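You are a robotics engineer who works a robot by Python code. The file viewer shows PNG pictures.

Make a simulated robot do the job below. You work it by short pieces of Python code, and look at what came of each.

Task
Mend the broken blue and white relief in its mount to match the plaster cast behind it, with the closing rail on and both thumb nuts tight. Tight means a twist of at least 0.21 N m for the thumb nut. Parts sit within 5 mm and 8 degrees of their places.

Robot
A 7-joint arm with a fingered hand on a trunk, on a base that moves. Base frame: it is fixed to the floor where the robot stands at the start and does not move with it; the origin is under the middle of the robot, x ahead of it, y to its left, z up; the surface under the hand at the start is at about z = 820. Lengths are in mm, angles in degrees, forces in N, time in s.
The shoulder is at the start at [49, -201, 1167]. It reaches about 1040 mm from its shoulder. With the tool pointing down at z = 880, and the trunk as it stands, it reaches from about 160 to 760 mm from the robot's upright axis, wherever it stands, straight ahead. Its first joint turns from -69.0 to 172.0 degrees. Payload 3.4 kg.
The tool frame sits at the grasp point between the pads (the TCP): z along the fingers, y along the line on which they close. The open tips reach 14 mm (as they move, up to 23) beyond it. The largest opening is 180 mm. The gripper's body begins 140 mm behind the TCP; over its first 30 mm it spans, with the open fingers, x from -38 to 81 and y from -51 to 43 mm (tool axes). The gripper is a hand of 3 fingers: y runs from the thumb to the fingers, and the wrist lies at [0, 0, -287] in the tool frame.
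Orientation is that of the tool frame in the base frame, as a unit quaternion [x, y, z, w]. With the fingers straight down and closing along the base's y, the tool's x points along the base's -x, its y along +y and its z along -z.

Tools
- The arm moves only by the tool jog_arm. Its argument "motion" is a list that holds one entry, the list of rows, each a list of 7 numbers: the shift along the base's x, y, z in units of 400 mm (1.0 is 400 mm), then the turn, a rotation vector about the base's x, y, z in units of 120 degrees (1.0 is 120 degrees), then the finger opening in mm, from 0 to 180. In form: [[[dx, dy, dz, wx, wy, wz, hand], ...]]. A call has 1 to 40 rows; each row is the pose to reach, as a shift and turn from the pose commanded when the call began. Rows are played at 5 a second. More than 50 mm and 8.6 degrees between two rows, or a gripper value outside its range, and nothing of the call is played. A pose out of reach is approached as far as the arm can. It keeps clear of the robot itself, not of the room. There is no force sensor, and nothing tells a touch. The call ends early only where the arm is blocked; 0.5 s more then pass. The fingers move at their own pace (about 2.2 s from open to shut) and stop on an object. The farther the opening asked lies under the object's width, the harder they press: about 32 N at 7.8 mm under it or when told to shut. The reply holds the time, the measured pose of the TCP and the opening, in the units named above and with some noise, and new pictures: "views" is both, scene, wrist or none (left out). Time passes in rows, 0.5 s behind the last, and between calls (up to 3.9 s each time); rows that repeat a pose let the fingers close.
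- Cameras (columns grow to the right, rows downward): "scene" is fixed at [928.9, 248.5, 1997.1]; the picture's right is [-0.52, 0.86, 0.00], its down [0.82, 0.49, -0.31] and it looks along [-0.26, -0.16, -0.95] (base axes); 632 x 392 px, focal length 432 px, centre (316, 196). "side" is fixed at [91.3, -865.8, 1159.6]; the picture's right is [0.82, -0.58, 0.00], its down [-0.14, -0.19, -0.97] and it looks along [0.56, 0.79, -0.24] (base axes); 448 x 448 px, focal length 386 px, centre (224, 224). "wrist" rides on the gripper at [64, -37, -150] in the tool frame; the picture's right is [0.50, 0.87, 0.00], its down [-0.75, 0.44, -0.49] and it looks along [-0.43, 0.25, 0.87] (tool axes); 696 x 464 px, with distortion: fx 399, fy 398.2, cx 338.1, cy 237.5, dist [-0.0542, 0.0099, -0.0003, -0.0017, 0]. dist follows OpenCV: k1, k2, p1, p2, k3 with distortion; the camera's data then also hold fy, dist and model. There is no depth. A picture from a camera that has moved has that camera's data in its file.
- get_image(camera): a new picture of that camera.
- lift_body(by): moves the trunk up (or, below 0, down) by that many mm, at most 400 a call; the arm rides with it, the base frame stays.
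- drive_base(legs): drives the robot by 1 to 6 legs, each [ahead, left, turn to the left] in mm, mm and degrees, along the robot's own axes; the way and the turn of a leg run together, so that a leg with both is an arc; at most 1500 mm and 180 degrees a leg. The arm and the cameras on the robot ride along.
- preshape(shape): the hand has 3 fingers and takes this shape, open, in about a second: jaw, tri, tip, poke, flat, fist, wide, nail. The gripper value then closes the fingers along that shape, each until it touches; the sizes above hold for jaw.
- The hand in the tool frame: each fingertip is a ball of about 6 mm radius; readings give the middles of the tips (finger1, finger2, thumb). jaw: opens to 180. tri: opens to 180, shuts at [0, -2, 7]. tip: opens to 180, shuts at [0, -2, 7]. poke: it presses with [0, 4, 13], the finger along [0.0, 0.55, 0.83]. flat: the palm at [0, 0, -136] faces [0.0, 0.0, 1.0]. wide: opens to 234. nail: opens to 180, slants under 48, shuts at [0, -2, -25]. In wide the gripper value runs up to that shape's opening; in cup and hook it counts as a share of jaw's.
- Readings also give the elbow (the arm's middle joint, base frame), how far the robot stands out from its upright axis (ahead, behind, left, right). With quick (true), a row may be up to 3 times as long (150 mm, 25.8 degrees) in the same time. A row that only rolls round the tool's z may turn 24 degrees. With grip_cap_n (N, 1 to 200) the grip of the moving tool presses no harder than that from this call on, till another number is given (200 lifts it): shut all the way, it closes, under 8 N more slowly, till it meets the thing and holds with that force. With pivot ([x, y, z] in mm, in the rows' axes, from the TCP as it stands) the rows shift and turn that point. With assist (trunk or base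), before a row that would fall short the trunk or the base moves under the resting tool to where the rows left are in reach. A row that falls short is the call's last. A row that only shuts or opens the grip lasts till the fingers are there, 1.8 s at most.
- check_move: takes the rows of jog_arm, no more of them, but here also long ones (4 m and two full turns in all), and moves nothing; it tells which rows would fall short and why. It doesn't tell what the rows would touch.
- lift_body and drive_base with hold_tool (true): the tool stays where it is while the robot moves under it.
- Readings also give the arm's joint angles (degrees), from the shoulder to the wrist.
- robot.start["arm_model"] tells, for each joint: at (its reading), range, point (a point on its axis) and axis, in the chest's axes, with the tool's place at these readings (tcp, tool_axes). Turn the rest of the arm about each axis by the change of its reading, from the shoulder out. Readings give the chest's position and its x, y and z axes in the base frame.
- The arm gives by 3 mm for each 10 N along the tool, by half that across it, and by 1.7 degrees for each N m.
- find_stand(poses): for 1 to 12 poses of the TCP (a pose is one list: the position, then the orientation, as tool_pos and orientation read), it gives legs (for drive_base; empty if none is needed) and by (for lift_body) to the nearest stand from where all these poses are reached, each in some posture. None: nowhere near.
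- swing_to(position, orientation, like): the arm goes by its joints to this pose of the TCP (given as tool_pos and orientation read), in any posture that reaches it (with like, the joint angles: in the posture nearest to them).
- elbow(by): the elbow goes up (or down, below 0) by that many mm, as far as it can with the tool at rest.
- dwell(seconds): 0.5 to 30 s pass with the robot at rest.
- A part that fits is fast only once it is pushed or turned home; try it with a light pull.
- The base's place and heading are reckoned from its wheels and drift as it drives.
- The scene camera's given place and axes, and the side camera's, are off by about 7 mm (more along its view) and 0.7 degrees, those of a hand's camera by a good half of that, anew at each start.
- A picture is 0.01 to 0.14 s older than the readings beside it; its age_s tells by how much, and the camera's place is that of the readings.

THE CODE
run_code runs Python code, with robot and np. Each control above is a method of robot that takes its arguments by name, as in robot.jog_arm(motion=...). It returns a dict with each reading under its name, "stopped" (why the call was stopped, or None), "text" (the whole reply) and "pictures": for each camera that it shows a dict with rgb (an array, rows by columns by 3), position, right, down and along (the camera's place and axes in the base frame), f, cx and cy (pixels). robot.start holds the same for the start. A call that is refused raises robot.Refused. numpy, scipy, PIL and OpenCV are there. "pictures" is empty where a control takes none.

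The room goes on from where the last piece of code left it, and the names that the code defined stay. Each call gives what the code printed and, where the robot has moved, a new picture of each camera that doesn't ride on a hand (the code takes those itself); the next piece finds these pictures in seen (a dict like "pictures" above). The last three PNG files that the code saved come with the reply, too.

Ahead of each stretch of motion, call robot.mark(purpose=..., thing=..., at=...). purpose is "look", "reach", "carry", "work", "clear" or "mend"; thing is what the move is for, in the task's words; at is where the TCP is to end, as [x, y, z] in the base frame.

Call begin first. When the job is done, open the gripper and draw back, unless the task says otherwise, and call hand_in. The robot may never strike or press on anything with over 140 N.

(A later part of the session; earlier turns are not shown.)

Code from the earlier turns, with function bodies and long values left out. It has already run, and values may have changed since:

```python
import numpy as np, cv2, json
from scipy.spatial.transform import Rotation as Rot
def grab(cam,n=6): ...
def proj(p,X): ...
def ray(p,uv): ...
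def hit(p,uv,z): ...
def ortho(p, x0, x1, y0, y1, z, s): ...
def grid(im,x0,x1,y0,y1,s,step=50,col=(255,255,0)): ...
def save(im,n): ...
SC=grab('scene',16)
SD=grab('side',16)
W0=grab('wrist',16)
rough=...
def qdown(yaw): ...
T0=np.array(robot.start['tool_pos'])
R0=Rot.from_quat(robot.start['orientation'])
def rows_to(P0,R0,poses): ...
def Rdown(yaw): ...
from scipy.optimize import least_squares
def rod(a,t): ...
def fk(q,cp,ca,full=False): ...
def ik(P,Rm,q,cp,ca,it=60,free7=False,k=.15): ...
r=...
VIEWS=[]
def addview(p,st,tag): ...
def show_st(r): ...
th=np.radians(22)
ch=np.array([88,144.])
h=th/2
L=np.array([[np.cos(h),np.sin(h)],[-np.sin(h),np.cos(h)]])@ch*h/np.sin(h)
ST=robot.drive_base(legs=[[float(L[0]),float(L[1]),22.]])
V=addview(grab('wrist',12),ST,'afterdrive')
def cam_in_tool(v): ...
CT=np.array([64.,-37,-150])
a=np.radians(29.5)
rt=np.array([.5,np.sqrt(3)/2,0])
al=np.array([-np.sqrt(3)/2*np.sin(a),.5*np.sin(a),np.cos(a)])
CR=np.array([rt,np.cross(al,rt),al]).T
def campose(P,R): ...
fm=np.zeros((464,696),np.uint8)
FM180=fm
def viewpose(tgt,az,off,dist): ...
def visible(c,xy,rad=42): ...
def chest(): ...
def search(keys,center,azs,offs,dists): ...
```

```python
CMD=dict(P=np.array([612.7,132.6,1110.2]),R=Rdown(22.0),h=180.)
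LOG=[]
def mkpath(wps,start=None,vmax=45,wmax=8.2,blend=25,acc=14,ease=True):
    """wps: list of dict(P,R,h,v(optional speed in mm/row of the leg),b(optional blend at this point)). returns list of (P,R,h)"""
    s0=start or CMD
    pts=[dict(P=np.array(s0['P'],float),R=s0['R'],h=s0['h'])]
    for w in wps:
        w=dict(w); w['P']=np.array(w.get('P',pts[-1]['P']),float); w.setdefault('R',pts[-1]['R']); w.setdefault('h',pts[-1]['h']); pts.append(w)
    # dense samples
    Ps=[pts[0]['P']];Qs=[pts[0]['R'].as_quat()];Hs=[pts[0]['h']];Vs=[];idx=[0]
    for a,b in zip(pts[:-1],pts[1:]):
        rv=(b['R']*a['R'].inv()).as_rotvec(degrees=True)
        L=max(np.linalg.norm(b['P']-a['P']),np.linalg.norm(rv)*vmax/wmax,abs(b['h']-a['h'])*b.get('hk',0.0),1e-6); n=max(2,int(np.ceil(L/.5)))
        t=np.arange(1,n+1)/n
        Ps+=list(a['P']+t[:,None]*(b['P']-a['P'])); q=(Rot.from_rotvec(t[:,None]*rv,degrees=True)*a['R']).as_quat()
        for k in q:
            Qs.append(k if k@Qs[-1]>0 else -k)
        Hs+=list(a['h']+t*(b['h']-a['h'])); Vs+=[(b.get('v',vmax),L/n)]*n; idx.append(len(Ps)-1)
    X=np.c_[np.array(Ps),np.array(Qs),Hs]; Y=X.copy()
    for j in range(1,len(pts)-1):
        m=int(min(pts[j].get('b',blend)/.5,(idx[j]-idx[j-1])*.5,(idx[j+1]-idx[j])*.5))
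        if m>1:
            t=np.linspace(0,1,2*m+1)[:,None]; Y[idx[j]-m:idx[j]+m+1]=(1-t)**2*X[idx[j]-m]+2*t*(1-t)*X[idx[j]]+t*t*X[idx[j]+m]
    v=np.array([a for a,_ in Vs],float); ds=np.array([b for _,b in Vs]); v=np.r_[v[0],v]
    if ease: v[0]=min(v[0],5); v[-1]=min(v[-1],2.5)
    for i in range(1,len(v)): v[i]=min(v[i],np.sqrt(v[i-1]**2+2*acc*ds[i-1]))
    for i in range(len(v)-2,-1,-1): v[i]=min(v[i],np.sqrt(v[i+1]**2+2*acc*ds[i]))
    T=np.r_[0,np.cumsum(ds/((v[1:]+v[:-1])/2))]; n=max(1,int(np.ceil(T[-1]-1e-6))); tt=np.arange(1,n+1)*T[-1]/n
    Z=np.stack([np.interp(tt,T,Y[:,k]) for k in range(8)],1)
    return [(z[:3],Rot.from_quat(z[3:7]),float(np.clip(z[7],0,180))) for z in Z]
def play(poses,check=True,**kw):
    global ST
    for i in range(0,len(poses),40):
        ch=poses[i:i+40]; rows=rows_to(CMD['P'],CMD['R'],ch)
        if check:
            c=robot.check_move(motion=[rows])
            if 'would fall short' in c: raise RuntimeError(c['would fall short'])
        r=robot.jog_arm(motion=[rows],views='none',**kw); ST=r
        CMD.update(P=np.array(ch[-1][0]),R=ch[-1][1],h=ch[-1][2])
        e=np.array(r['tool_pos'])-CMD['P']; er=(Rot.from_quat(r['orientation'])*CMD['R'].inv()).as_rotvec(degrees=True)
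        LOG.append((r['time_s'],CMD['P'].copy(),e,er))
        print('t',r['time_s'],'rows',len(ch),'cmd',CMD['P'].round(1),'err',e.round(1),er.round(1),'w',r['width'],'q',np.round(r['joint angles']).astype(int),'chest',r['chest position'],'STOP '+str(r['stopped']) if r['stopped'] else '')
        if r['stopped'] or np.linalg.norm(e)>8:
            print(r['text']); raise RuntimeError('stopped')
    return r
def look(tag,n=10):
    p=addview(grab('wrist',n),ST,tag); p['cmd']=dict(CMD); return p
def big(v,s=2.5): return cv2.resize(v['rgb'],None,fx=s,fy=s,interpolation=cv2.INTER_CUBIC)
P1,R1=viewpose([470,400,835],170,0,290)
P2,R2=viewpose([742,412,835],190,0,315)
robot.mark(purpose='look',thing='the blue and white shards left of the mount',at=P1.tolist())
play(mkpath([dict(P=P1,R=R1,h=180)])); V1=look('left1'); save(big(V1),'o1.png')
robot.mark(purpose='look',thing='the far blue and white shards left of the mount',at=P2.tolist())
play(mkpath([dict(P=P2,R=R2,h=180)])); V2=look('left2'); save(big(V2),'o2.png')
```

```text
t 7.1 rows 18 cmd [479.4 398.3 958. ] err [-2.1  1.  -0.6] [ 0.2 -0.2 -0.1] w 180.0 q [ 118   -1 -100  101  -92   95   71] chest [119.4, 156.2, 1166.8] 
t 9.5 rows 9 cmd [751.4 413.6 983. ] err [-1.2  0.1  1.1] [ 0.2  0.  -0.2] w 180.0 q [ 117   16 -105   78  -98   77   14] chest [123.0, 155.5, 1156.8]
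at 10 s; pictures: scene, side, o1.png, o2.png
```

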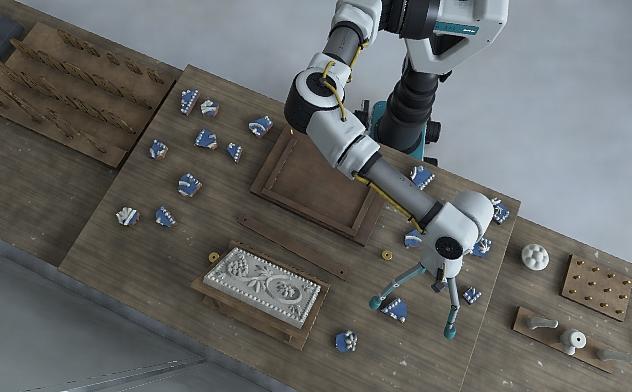

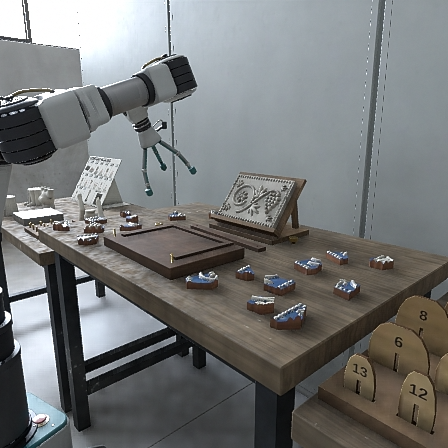

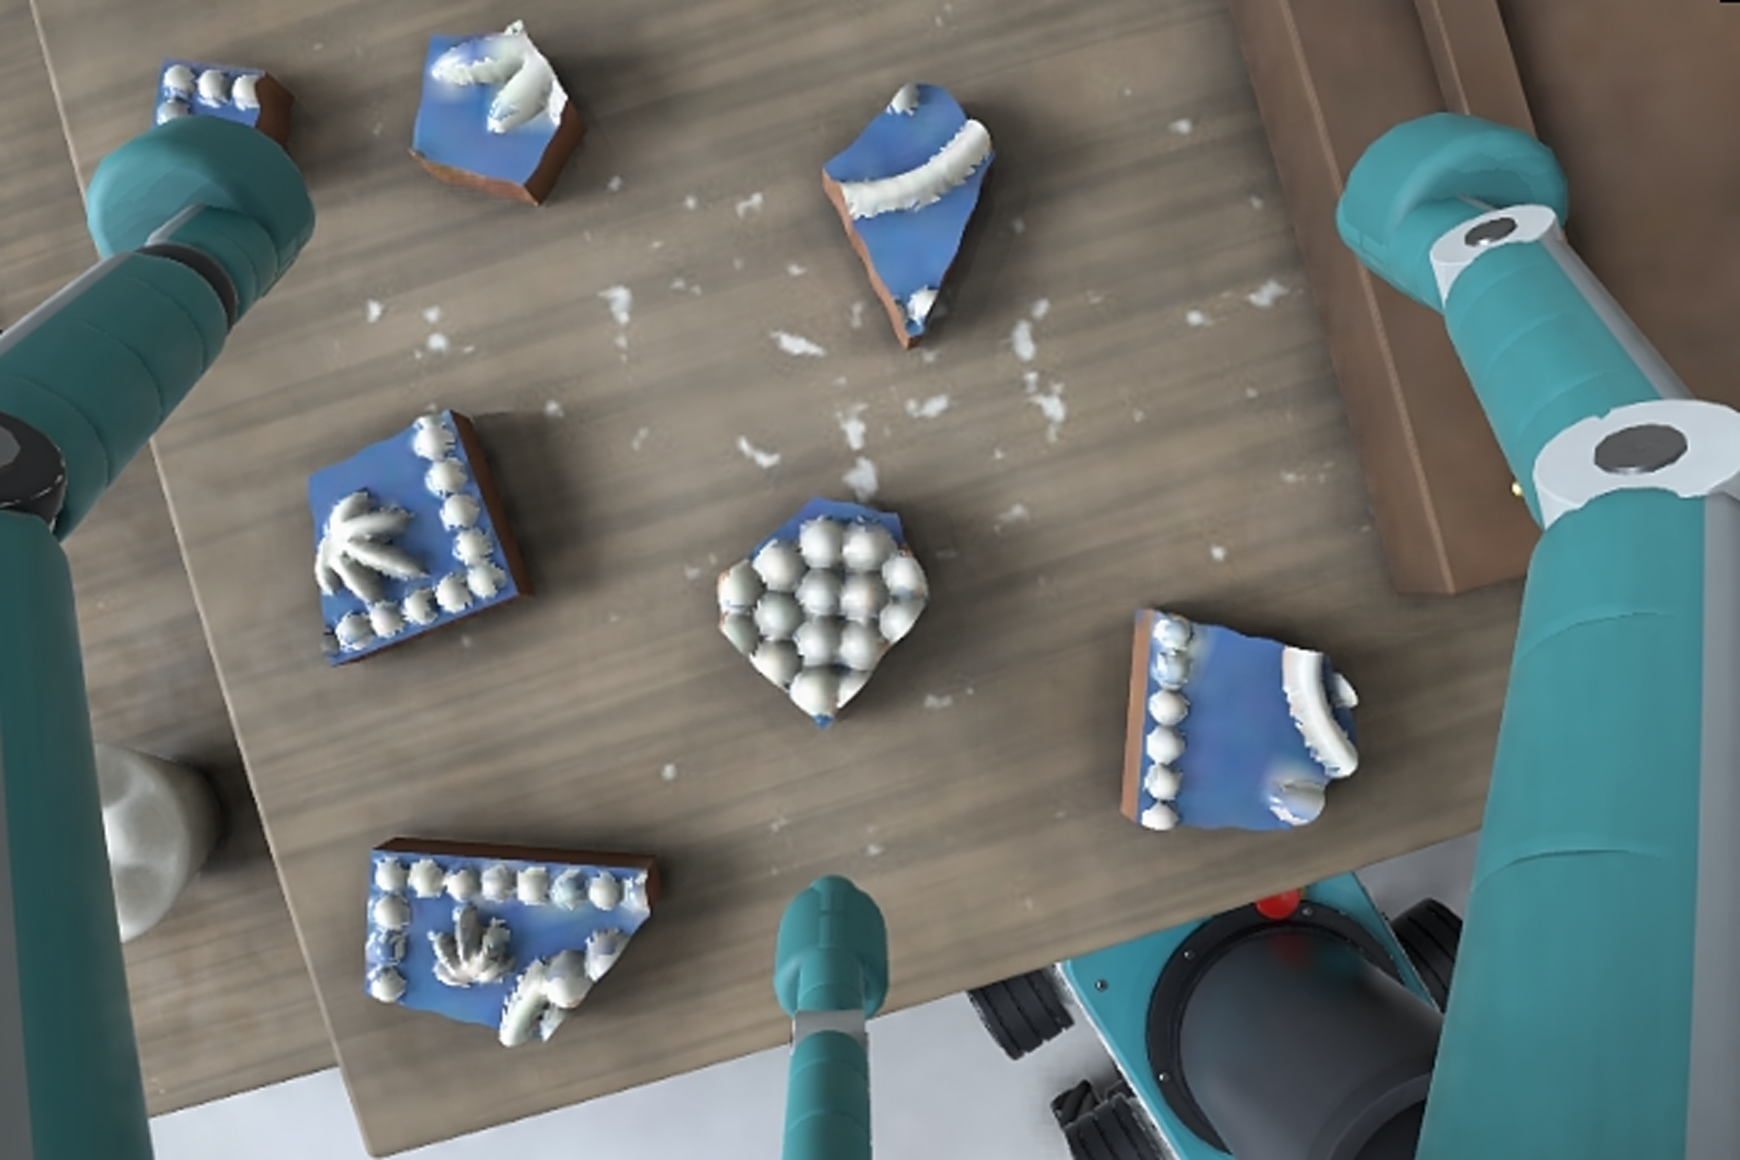

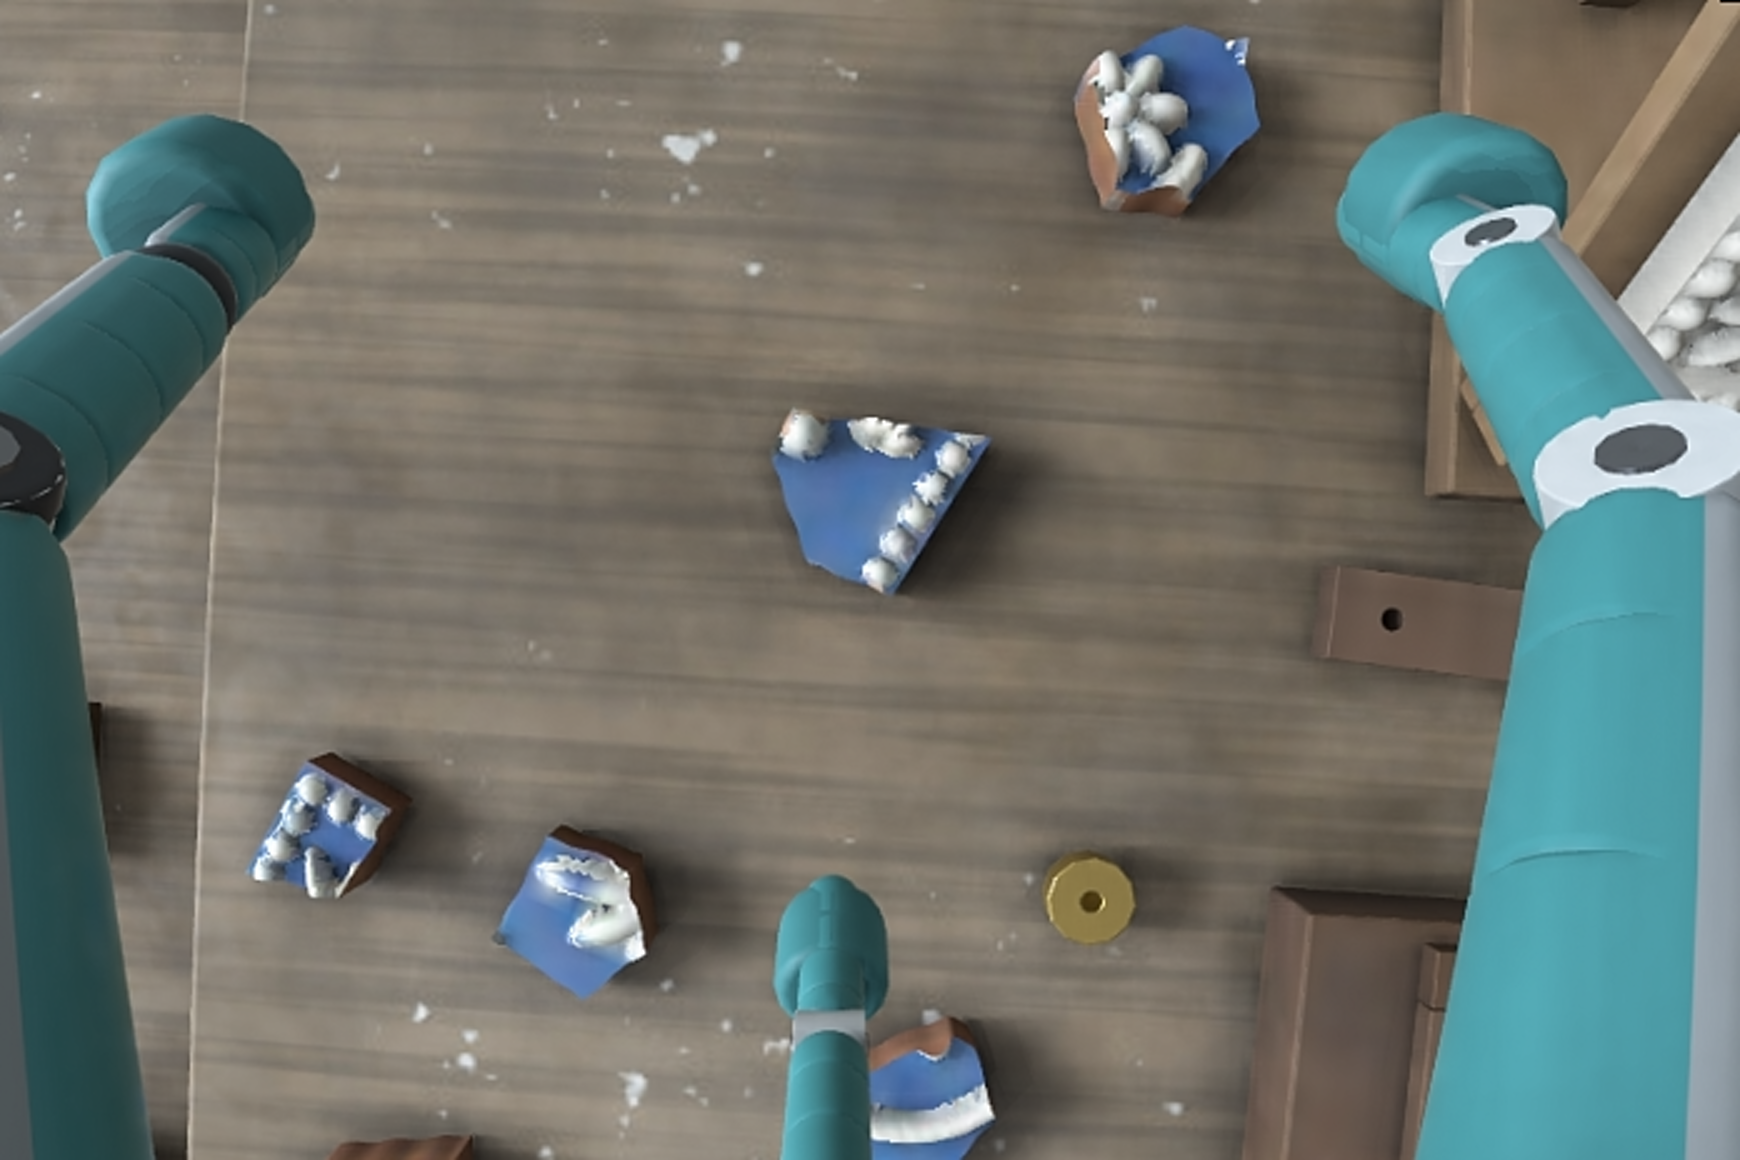

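```python
def orthoP(p,x0,x1,y0,y1,z,s,mask=None):
    xs=x1-(np.arange(int((x1-x0)*s))+.5)/s; ys=y1-(np.arange(int((y1-y0)*s))+.5)/s
    Y,X=np.meshgrid(ys,xs); P=np.stack([X,Y,np.full_like(X,z)],-1)
    d=P-p['position']; zz=d@p['along']; rr=np.hypot(d@p['right'],d@p['down'])/np.maximum(zz,1e-3)
    uv=proj(p,P).astype(np.float32); uv[(zz<1)|(rr>1.4)]=-100
    im=cv2.remap(p['rgb'].astype(np.float32),uv[...,0],uv[...,1],cv2.INTER_CUBIC)
    m=np.ones(p['rgb'].shape[:2],np.uint8) if mask is None else (1-mask).astype(np.uint8)
    return im,cv2.remap(m,uv[...,0],uv[...,1],cv2.INTER_NEAREST)
def handmask(v):
    rgb=v['rgb']; r_,g_,b_=[cv2.GaussianBlur(rgb[...,i],(0,0),1) for i in range(3)]
    teal=((g_-r_)>0.22*g_)&(np.abs(b_-g_)<0.2*g_)&(g_>15)
    m=cv2.morphologyEx(teal.astype(np.uint8),cv2.MORPH_OPEN,np.ones((3,3)))
    if v['st']['width']>175 and v['st'].get('shape','jaw')=='jaw': m|=FM180
    return cv2.dilate(m,np.ones((7,7)))
bx=(330,1000,-120,600)
ims=[]
for v in VIEWS[1:4]:
    im,m=orthoP(v,*bx,820,1.2,handmask(v)); ims.append(cv2.cvtColor(im,cv2.COLOR_RGB2GRAY)*m)
save(grid(np.stack(ims,-1)*1.2,*bx,1.2),'o1.png')
```

```text
at 10 s; pictures: o1.png
```

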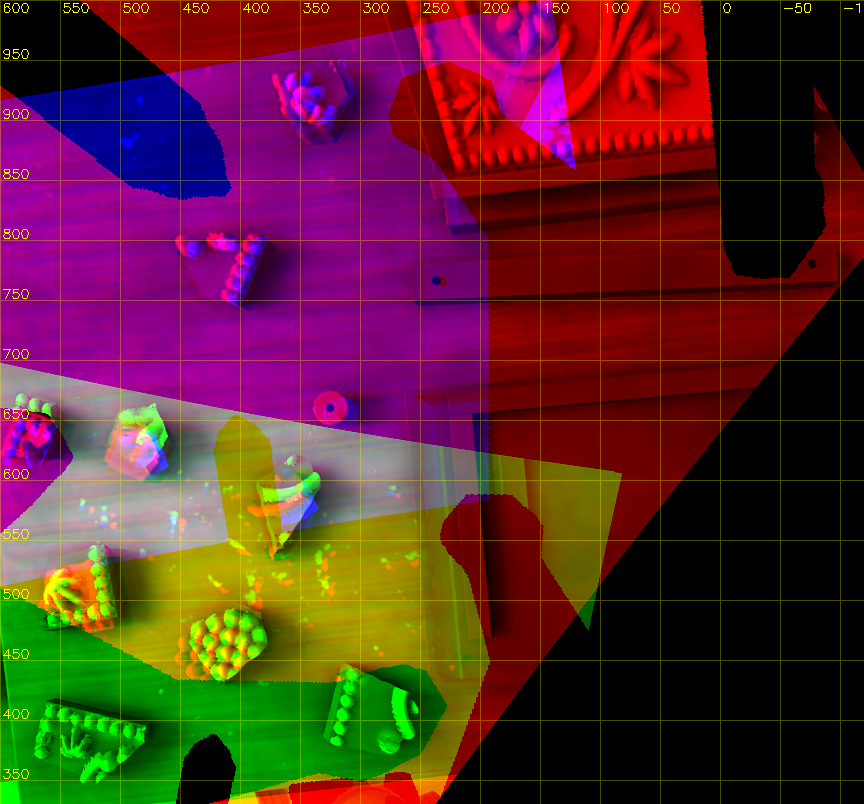

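```python
SCN=dict(SC); SCN['tag']='scene'
def hp(g,s=6): return g-cv2.GaussianBlur(g,(0,0),s)
def rect_gray(v,bx,z,s):
    m=v.get('mask')
    if m is None: m=handmask(v) if 'st' in v else None
    im,mm=orthoP(cal(v),*bx,z,s,m)
    return im,mm
HE=np.zeros(6)   # hand-eye correction (in camera frame: translation mm, rotvec deg)
def cal(v,he=None,dp=None):
    """calibrated camera of a view"""
    he=HE if he is None else he
    dp=v.get('dp',np.zeros(6)) if dp is None else dp
    M=np.array([v['right'],v['down'],v['along']]).T; U,_,Vt=np.linalg.svd(M); M=U@Vt; p=np.array(v['position'],float)
    if 'st' in v:
        p=p+M@he[:3]; M=M@Rot.from_rotvec(he[3:],degrees=True).as_matrix()
        piv=np.array(v['st']['tool_pos'])
    else: piv=p
    D=Rot.from_rotvec(dp[3:],degrees=True).as_matrix(); p=piv+D@(p-piv)+dp[:3]; M=D@M
    c={k:v[k] for k in('rgb','f','cx','cy','fy','dist') if k in v}; c.update(position=p,right=M[:,0],down=M[:,1],along=M[:,2]); return c
def px2w(bx,s,c,r): return np.array([bx[1]-(r+.5)/s,bx[3]-(c+.5)/s])
def w2px(bx,s,xy): xy=np.asarray(xy,float); return np.stack([(bx[3]-xy[...,1])*s-.5,(bx[1]-xy[...,0])*s-.5],-1)
MOUNT_POLY=np.array([[425,240],[672,262],[712,-115],[455,-135]])
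def tablemask(bx,s,shards):
    m=np.zeros((int((bx[1]-bx[0])*s),int((bx[3]-bx[2])*s)),np.uint8)
    cv2.fillPoly(m,[w2px(bx,s,[[345,570],[1000,640],[1060,-430],[445,-480]]).astype(np.int32)],1)
    for poly in (MOUNT_POLY+[[-15,20],[25,20],[25,-20],[-15,-20]],[[730,275],[1100,300],[1100,-140],[745,-120]]): cv2.fillPoly(m,[w2px(bx,s,poly).astype(np.int32)],0)
    for xy in shards: cv2.circle(m,tuple(w2px(bx,s,xy).astype(int)),int(50*s),0,-1)
    cv2.circle(m,tuple(w2px(bx,s,(658,320)).astype(int)),int(28*s),0,-1)
    return m
rough.update(J=(410,292),K=(462,408),L=(385,525),M=(505,530),N=(575,360),O=(627,483),P=(635,572),Q=(775,408),R=(912,335))
def match(va,vb,z,region,bx=(330,1060,-520,640),s=1.5,half=14,srch=14,thr=.75,blur=.8):
    A,ma=rect_gray(va,bx,z,s); B,mb=rect_gray(vb,bx,z,s)
    A=hp(cv2.GaussianBlur(np.log(cv2.cvtColor(A,cv2.COLOR_RGB2GRAY).clip(1)+10),(0,0),blur),8); B=hp(cv2.GaussianBlur(np.log(cv2.cvtColor(B,cv2.COLOR_RGB2GRAY).clip(1)+10),(0,0),blur),8)
    m=cv2.erode(ma&mb,np.ones((2*half+9,2*half+9)))&cv2.erode(region(bx,s),np.ones((half,half)))
    m[:half+srch+1]=0;m[-half-srch-1:]=0;m[:,:half+srch+1]=0;m[:,-half-srch-1:]=0
    if m.sum()<10: return []
    pts=cv2.goodFeaturesToTrack(A,150,.004,14,mask=m,blockSize=9); out=[]
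    if pts is None: return []
    ca,cb=cal(va),cal(vb)
    for c,r in pts[:,0].astype(int):
        t=A[r-half:r+half+1,c-half:c+half+1]; w=B[r-half-srch:r+half+srch+1,c-half-srch:c+half+srch+1]
        R_=cv2.matchTemplate(w,t,cv2.TM_CCOEFF_NORMED); _,mx,_,(j,i)=cv2.minMaxLoc(R_)
        if mx<thr or min(i,j)<2 or max(i,j)>2*srch-2: continue
        g=np.array([R_[i,j+1]-R_[i,j-1],R_[i+1,j]-R_[i-1,j]])/2
        hxy=(R_[i+1,j+1]+R_[i-1,j-1]-R_[i+1,j-1]-R_[i-1,j+1])/4
        H=np.array([[R_[i,j+1]+R_[i,j-1]-2*mx,hxy],[hxy,R_[i+1,j]+R_[i-1,j]-2*mx]])
        if np.linalg.eigvalsh(-H)[0]<.012: continue
        d=-np.linalg.solve(H,g)
        if np.abs(d).max()>1: continue
        pa=px2w(bx,s,c,r); pb=px2w(bx,s,c+j-srch+d[0],r+i-srch+d[1])
        out.append((proj(ca,[*pa,z]),proj(cb,[*pb,z]),pb-pa,pa))
    return out
reg=lambda bx,s: tablemask(bx,s,rough.values())
MATCH={}
for i,j in((1,2),(1,3),(2,3),(0,1)):
    o=match(VIEWS[i],VIEWS[j],820,reg); MATCH[(i,j,'t')]=o
    print(i,j,len(o)); 
    for a in o[:8]: print('   ',a[3].round(),a[2].round(1))
```

```text
1 2 68
    [576. 523.] [6.4 7.8]
    [535. 474.] [6. 7.]
    [562. 505.] [6.1 7.5]
    [528. 276.] [5.7 4.1]
    [566. 448.] [6.1 6.7]
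    [525. 329.] [5.7 4.9]
    [512. 323.] [5.5 4.8]
    [513. 384.] [5.6 5.7]
1 3 36
    [576. 523.] [2.6 8.2]
    [562. 505.] [2.5 8. ]
    [566. 448.] [2.4 7.4]
    [556. 449.] [3.  7.4]
    [850. 324.] [5.4 6.8]
    [565. 429.] [2.4 7.2]
    [848. 369.] [5.2 7.2]
    [557. 496.] [2.5 8. ]
2 3 18
    [582. 530.] [-3.8  0.4]
    [568. 513.] [-3.7  0.4]
    [572. 454.] [-3.7  0.7]
    [562. 456.] [-3.1  0.7]
    [571. 436.] [-3.8  0.8]
    [562. 504.] [-3.6  0.5]
    [607. 287.] [-4.   1.6]
    [586. 441.] [-3.9  0.9]
0 1 28
    [846. 328.] [ 3.9 -4.4]
    [726. 372.] [ 3.7 -4.4]
    [844. 374.] [ 3.9 -4.6]
    [719. 262.] [ 3.  -3.7]
    [792. 294.] [ 3.7 -4.5]
    [720. 287.] [ 3.3 -4.1]
    [715. 250.] [ 3.  -3.8]
    [851. 338.] [ 3.8 -4.7]
at 10 s; pictures: none, as the robot has not moved
```

```python
ZT=820.; ZM=850.
def BA(verbose=True,fixHE=False,only=None,extra=None):
    global HE,ZT,ZM
    n=len(VIEWS); free=list(range(n)) if only is None else list(only)
    M={k:(np.array([a[0] for a in o]),np.array([a[1] for a in o])) for k,o in MATCH.items() if len(o) and (k[0] in free or k[1] in free)}
    def unpack(x):
        dps={i:x[8+6*k:14+6*k] for k,i in enumerate(free)}
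        he=HE if fixHE else x[:6]
        return he,(ZT if fixHE else x[6]),(ZM if fixHE else x[7]),dps
    def res(x,parts=False):
        he,zt,zm,dps=unpack(x); cams={}; out=[]; det={}
        for (i,j,t),(ua,ub) in M.items():
            for k in(i,j):
                if k not in cams: cams[k]=cal(VIEWS[k],he,dps.get(k))
            z=zt if t=='t' else zm
            e=(proj(cams[j],hit(cams[i],ua,z))-ub); det[(i,j,t)]=e
            e=e/.35; nr=np.linalg.norm(e,axis=1,keepdims=True); e=e*np.sqrt(2*np.log1p(nr**2/2)/np.maximum(nr**2,1e-9))
            out.append(e.ravel()*min(1,np.sqrt(25/len(ua))))
        out.append(x[:6]/[3,3,4,.4,.4,.4]); out.append([(x[6]-820)/8,(x[7]-850)/15])
        for i in free:
            sg=VIEWS[i].get('sig',[.7,.7,.7,.12,.12,.12]); out.append(dps[i]/sg)
        if extra: out.append(extra(he,zt,zm,dps))
        return det if parts else np.concatenate(out)
    x0=np.r_[HE,ZT,ZM,np.concatenate([VIEWS[i].get('dp',np.zeros(6)) for i in free])]
    s=least_squares(res,x0,x_scale=np.r_[[3,3,3,.4,.4,.4,3,3],np.tile([1,1,1,.15,.15,.15],len(free))],max_nfev=60)
    he,zt,zm,dps=unpack(s.x); HE=np.array(he); ZT=zt; ZM=zm
    for i in free: VIEWS[i]['dp']=dps[i].copy()
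    if verbose:
        sd=np.sqrt(np.diag(np.linalg.inv(s.jac.T@s.jac)))
        print('HE',HE.round(2),'ZT',round(ZT,2),'ZM',round(ZM,2),'sd',sd[:8].round(2))
        for i in free: print(i,VIEWS[i]['tag'],dps[i].round(2))
        print({k:(len(e),float(np.median(np.linalg.norm(e,axis=1)).round(2))) for k,e in res(s.x,True).items()})
VIEWS[0]['sig']=[6,6,.7,.15,.15,.8]
BA()
best=dict(A=0,B=0,C=0,D=0,E=0,F=0,G=0,H=0,I=0,J=2,K=2,L=2,M=2,N=2,O=3,P=3,Q=3,R=3)
def sheet(keys,z,s=4,h=48):
    tiles=[]
    for k in keys:
        x,y=rough[k]; im,_=orthoP(cal(VIEWS[best[k]]),x-h,x+h,y-h,y+h,z,s); im=im.clip(0,255).astype(np.uint8).copy(); cv2.putText(im,k,(5,25),0,1,(255,255,0),2); tiles.append(im)
    while len(tiles)%5: tiles.append(tiles[0]*0)
    return np.vstack([np.hstack(tiles[i:i+5]) for i in range(0,len(tiles),5)])
save(sheet(list(rough),ZT+15),'o1.png')
```

```text
HE [ 2.56  2.41  2.24 -0.18 -0.06 -0.01] ZT 821.61 ZM 850.0 sd [ 0.83  1.05  3.38  0.09  0.08  0.16  3.34 15.  ]
0 start [-1.55 -0.63 -0.08  0.   -0.03 -0.35]
1 afterdrive [-0.05  0.09  0.44  0.04  0.    0.03]
2 left1 [ 0.14 -0.03 -0.48  0.01 -0.02  0.02]
3 left2 [-0.07 -0.05  0.11  0.03 -0.02 -0.03]
{(1, 2, 't'): (68, 0.15), (1, 3, 't'): (36, 0.23), (2, 3, 't'): (18, 0.05), (0, 1, 't'): (28, 0.16)}
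at 10 s; pictures: o1.png
```

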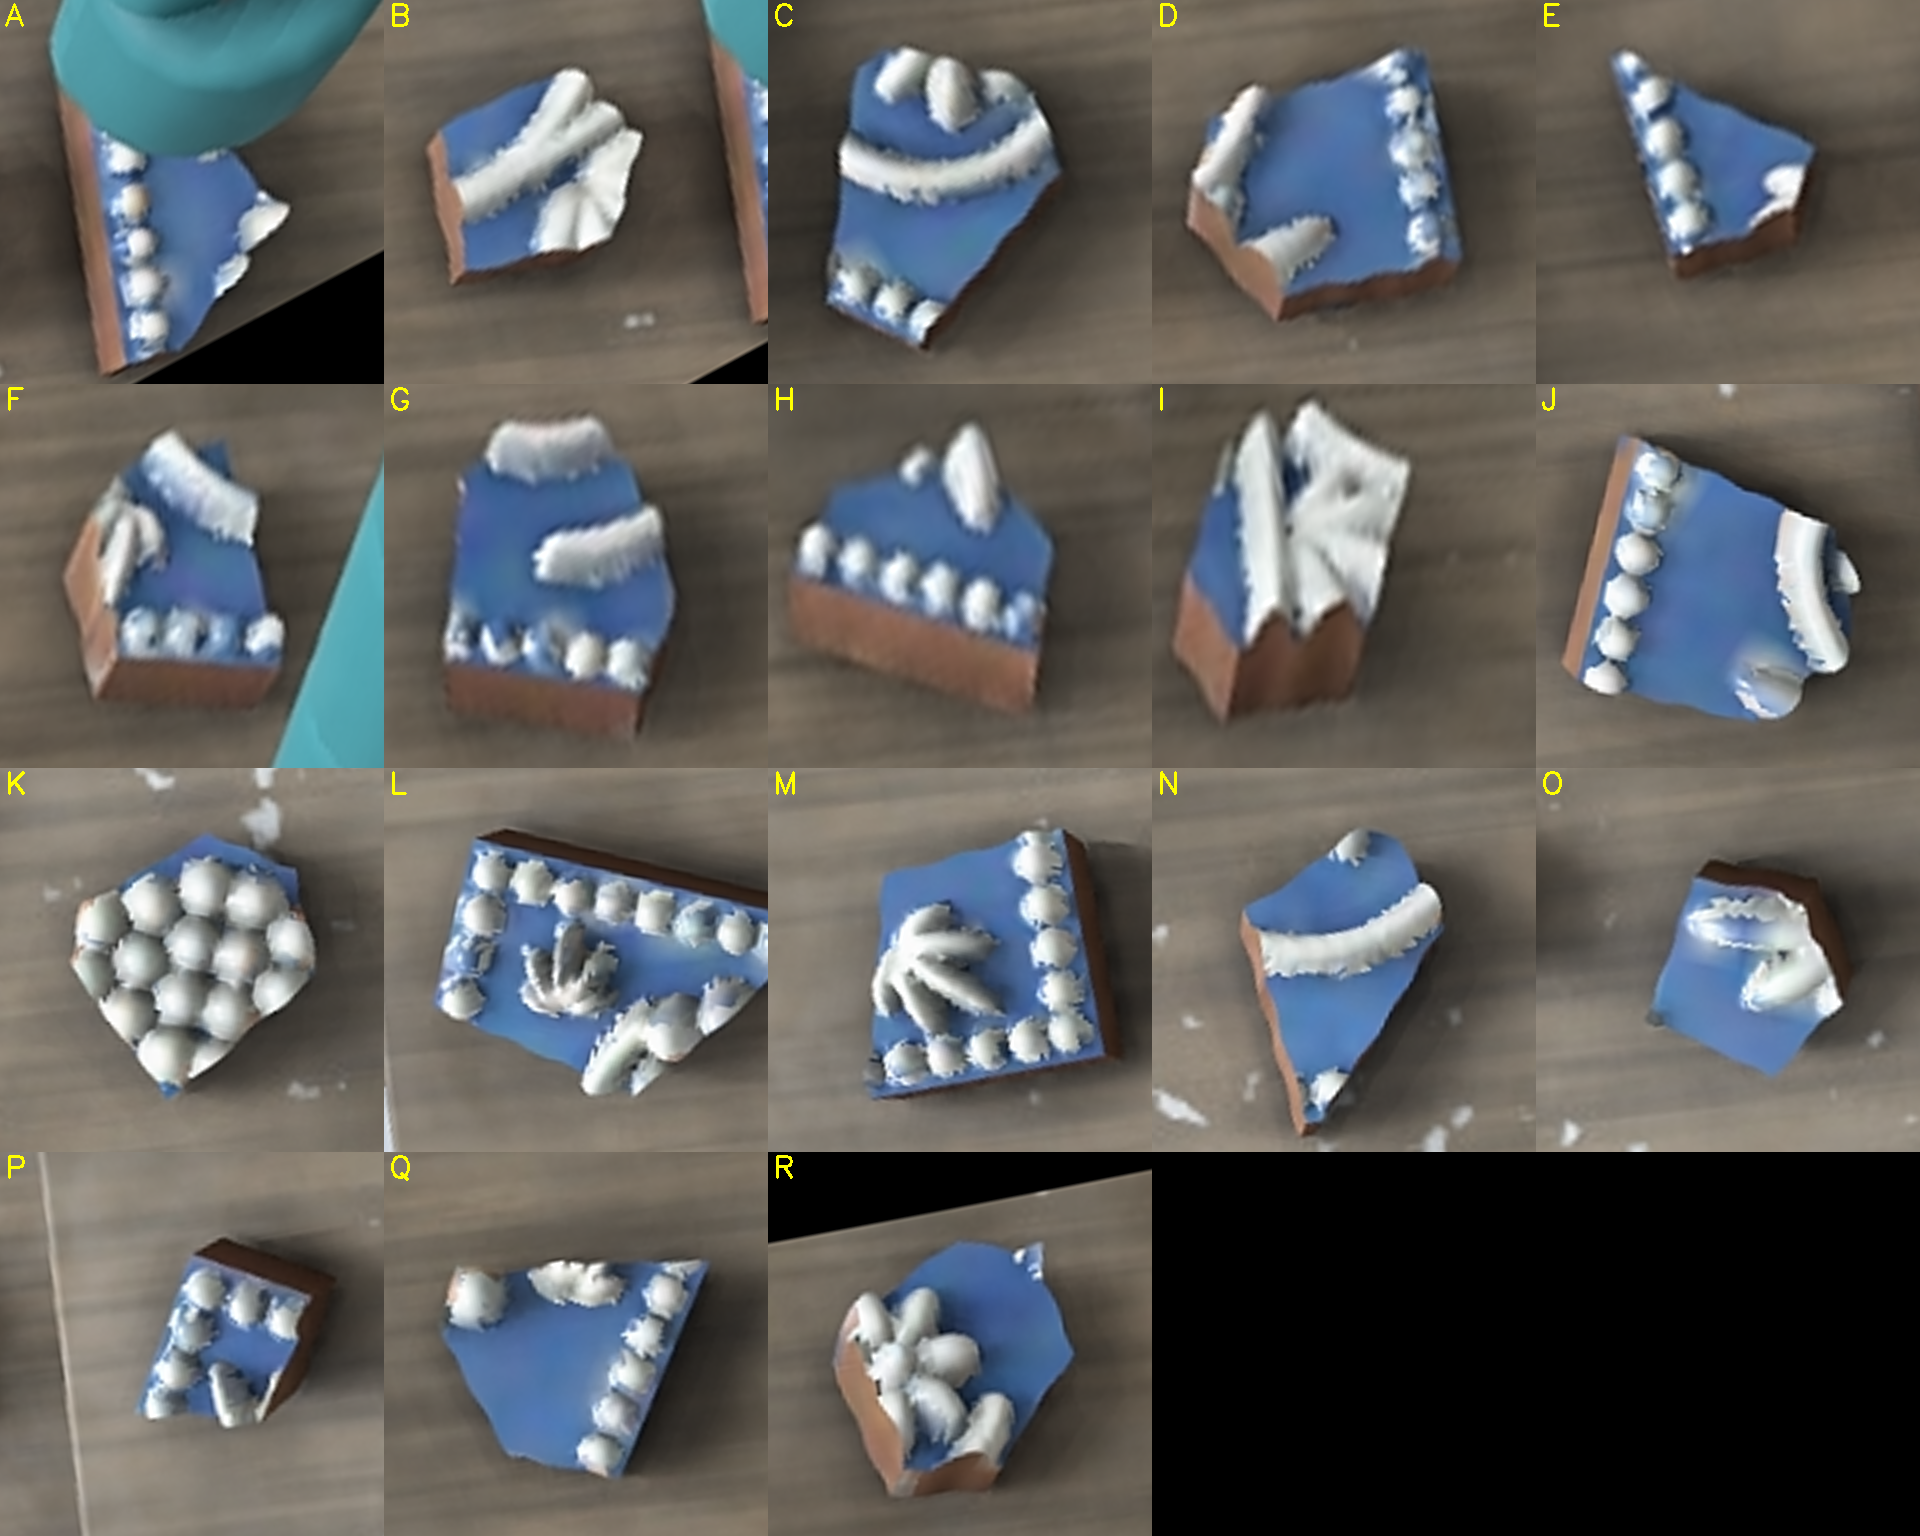

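```python
# cast corners: BL, TL in afterdrive view (2.5x px), all four in side view and scene
obs=[(cal(VIEWS[1]),{'BL':(583/2.5-.3,664/2.5-.3),'TL':(351/2.5-.3,1002/2.5-.3)}),
     (SD,{'TL':(195+43.5-.5,160+14.3-.5),'TR':(195+100.3-.5,160+21.2-.5),'BR':(195+78.5-.5,160+68.5-.5)}),
     (SC,{'BR':(708/3-.5,740/3-.5),'BL':(963/3-.5,855/3-.5),'TL':(912/3-.5,965/3-.5),'TR':(611/3-.5,826/3-.5)}),
     (cal(VIEWS[0]),{'BL':(1141/2.5-.3,1073/2.5-.3)})]
def castpts(x,uv):
    R=Rot.from_euler('zy',[0,0]); o=x[:3]; yaw,tilt=np.radians(x[3:5])
    ex=np.array([np.sin(yaw),-np.cos(yaw),0]); ey=np.array([np.cos(yaw)*np.cos(tilt),np.sin(yaw)*np.cos(tilt),np.sin(tilt)])
    uv=np.asarray(uv,float); return o+uv[...,:1]*ex+uv[...,1:]*ey
def cres(x):
    W,H=x[5:7]; C={'BL':(0,0),'BR':(W,0),'TL':(0,H),'TR':(W,H)}; out=[]
    for n,(c,d) in enumerate(obs):
        for k,u in d.items(): out+=list((proj(c,castpts(x,C[k]))-u)*(1 if n in(0,3) else .4))
    return out
s=least_squares(cres,[820,200,860,5,55,250,170]); CAST=s.x; print(CAST.round(1),np.round(s.fun,1))
def castimg(c,sc=4,pad=10,x=None):
    x=CAST if x is None else x
    U,Vv=np.meshgrid((np.arange(int((x[5]+2*pad)*sc))+.5)/sc-pad,x[6]+pad-(np.arange(int((x[6]+2*pad)*sc))+.5)/sc)
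    uv=proj(c,castpts(x,np.stack([U,Vv],-1))).astype(np.float32); return cv2.remap(c['rgb'].astype(np.float32),uv[...,0],uv[...,1],cv2.INTER_CUBIC)
save(np.vstack([np.hstack([castimg(cal(VIEWS[1]),3.5),castimg(cal(VIEWS[0]),3.5)]),np.hstack([castimg(SD,3.5),castimg(SC,3.5)])]),'o1.png')
```

```text
[823.6 207.  869.9   6.3  55.8 255.2 168.2] [-0.6 -1.  -0.3 -0.1 -0.1  0.   0.4  0.   0.3  0.9 -0.1  0.7  1.2  1.9
  1.2  0.6  0.6 -0.5  1.1  0.6]
at 10 s; pictures: o1.png
```

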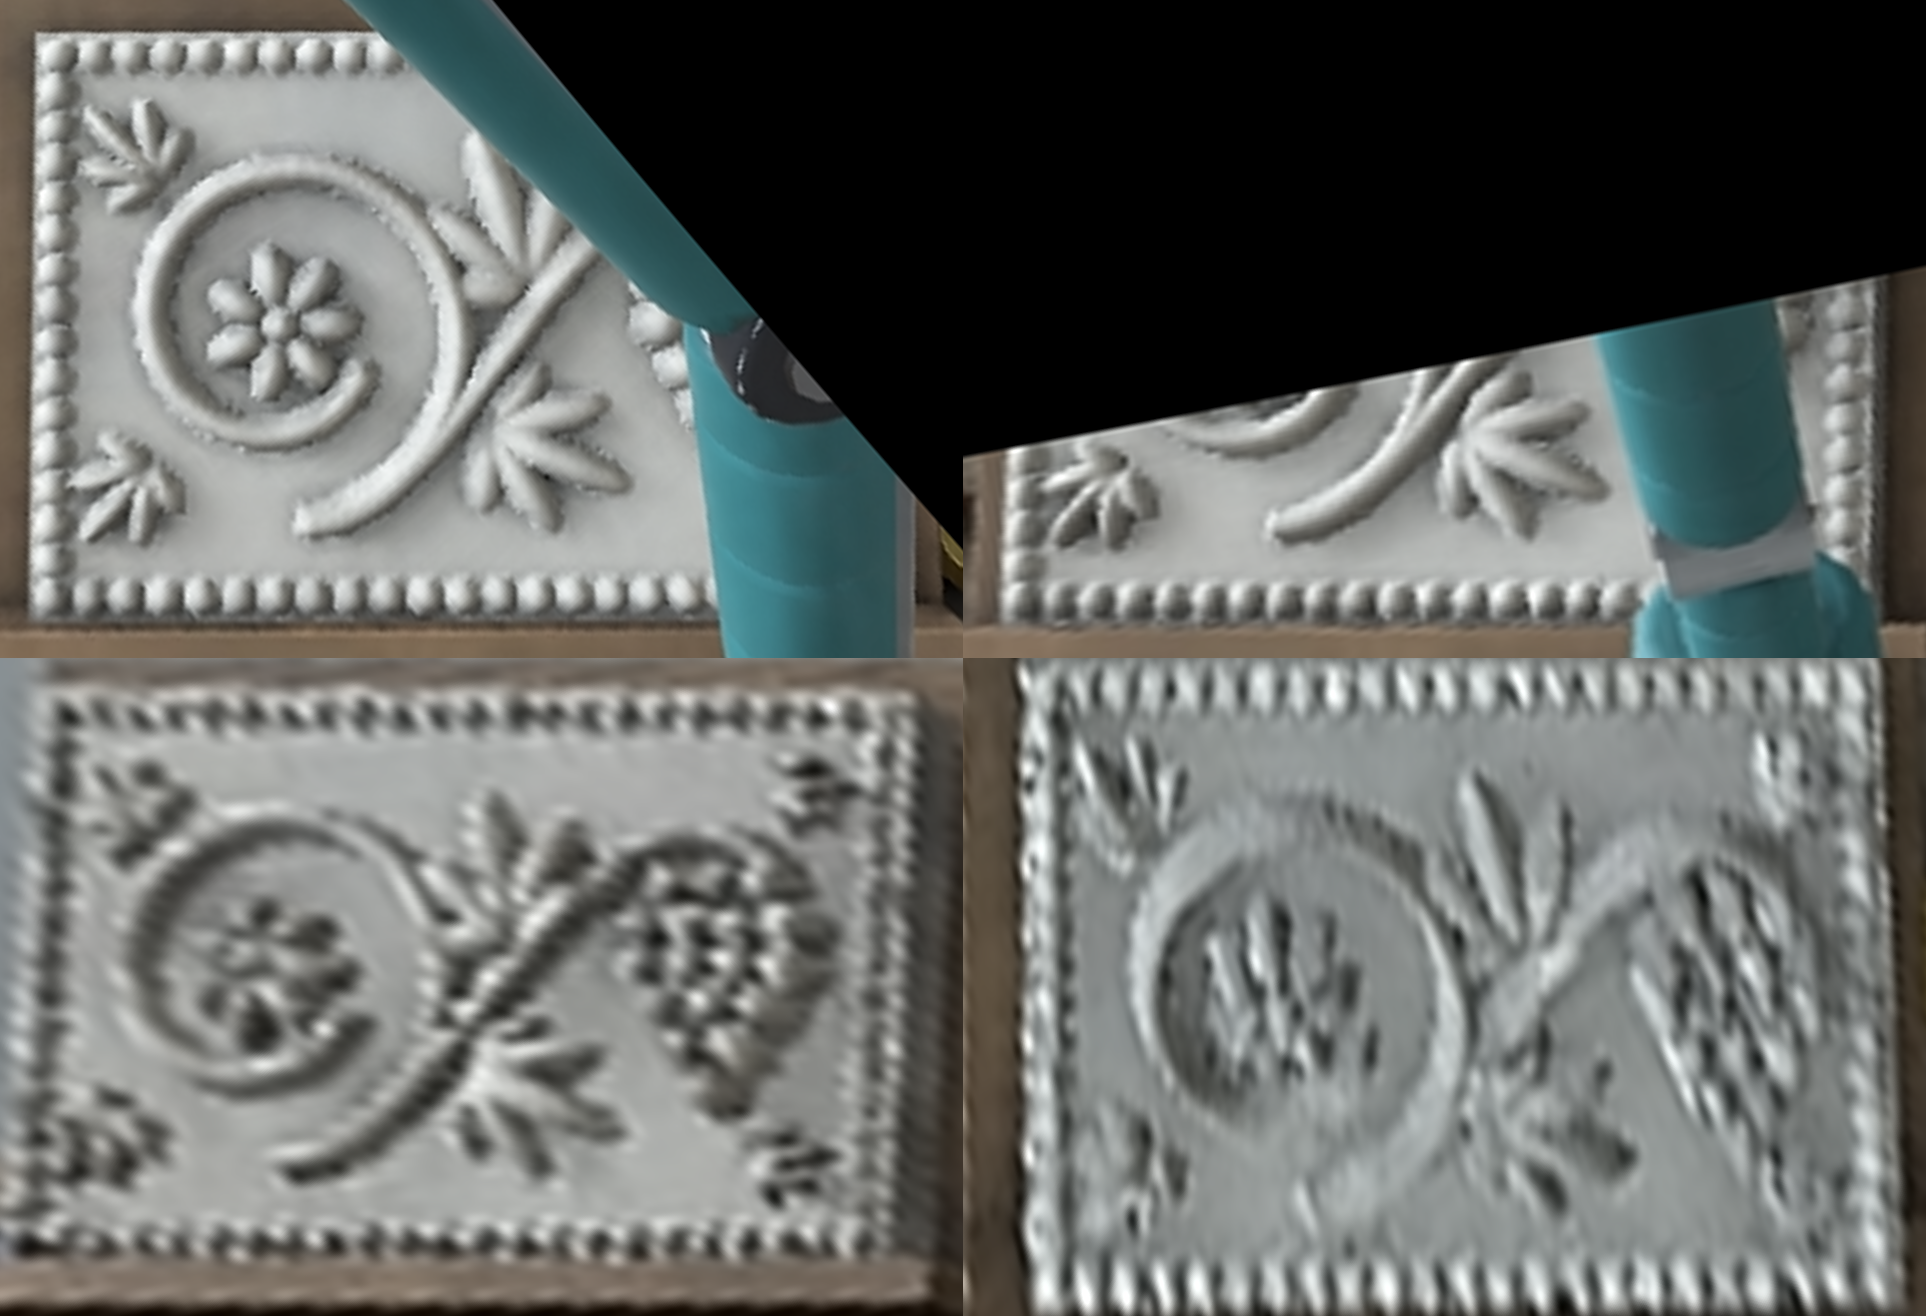

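```python
from scipy import ndimage as ndi
def classify(im):
    f=cv2.GaussianBlur(im,(0,0),1.0).clip(1); r,g,b=f[...,0],f[...,1],f[...,2]; s=r+g+b
    return (r-b)/s,(r-g)/s,s/3
def silh(v,k,z,s=4,h=55,ctr=None):
    x,y=ctr if ctr is not None else rough[k]; bx=(x-h,x+h,y-h,y+h)
    im,m=orthoP(cal(v),*bx,z,s,v.get('mask',handmask(v)))
    rb,rg,L=classify(im)
    ring=np.ones_like(m,bool); ring[20:-20,20:-20]=0; ring&=m>0
    if ring.sum()<50: return im,None,m
    rb0,rg0,L0=np.median(rb[ring]),np.median(rg[ring]),np.median(L[ring])
    fg=((rb<rb0-.04)|(rg>rg0+.04)|(L>L0*1.4))&(m>0)
    fg=ndi.binary_opening(fg,iterations=2); fg=ndi.binary_closing(fg,iterations=3); fg=ndi.binary_fill_holes(fg); fg=ndi.binary_opening(fg,iterations=3)
    lab,n=ndi.label(fg)
    if n==0: return im,None,m
    c=h*s; cnt=np.bincount(lab[c-40:c+40,c-40:c+40].ravel(),minlength=n+1); cnt[0]=0
    return im,(lab==cnt.argmax()) if cnt.max()>0 else None,m
tiles=[]
for k in rough:
    im,f,m=silh(VIEWS[best[k]],k,ZT+17,s=4,h=50); im=im.clip(0,255).astype(np.uint8).copy()
    cs,_=cv2.findContours(f.astype(np.uint8),cv2.RETR_EXTERNAL,cv2.CHAIN_APPROX_NONE); cv2.drawContours(im,cs,-1,(255,255,0),1); tiles.append(im)
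tiles+=[tiles[0]*0]*2
save(np.vstack([np.hstack(tiles[i:i+5]) for i in range(0,20,5)]),'o1.png')
# thickness: blue-mask overlap between views as function of z
for k,pairs in (('N',(1,2)),('O',(2,3)),('Q',(1,3)),('O',(1,3)),('R',(1,3))):
    sc=[]
    for dz in np.arange(12,23,1.):
        ms=[]
        for i in pairs:
            x,y=rough[k]; im,_=orthoP(cal(VIEWS[i]),x-50,x+50,y-50,y+50,ZT+dz,3); rb,_,_=classify(im); ms.append(rb<-.07)
        sc.append((ms[0]&ms[1]).sum()/np.sqrt(ms[0].sum()*ms[1].sum()))
    print(k,pairs,np.round(sc,3),12+np.argmax(sc))
```

```text
N (1, 2) [0.821 0.855 0.89  0.926 0.959 0.968 0.946 0.911 0.875 0.84  0.805] 17
O (2, 3) [0.759 0.798 0.839 0.879 0.916 0.894 0.843 0.794 0.75  0.712 0.677] 16
Q (1, 3) [0.75  0.785 0.827 0.871 0.911 0.927 0.914 0.88  0.837 0.793 0.752] 17
O (1, 3) [0.766 0.802 0.836 0.859 0.866 0.859 0.831 0.795 0.759 0.725 0.691] 16
R (1, 3) [0.764 0.797 0.832 0.869 0.897 0.895 0.884 0.865 0.837 0.804 0.766] 16
at 10 s; pictures: o1.png
```

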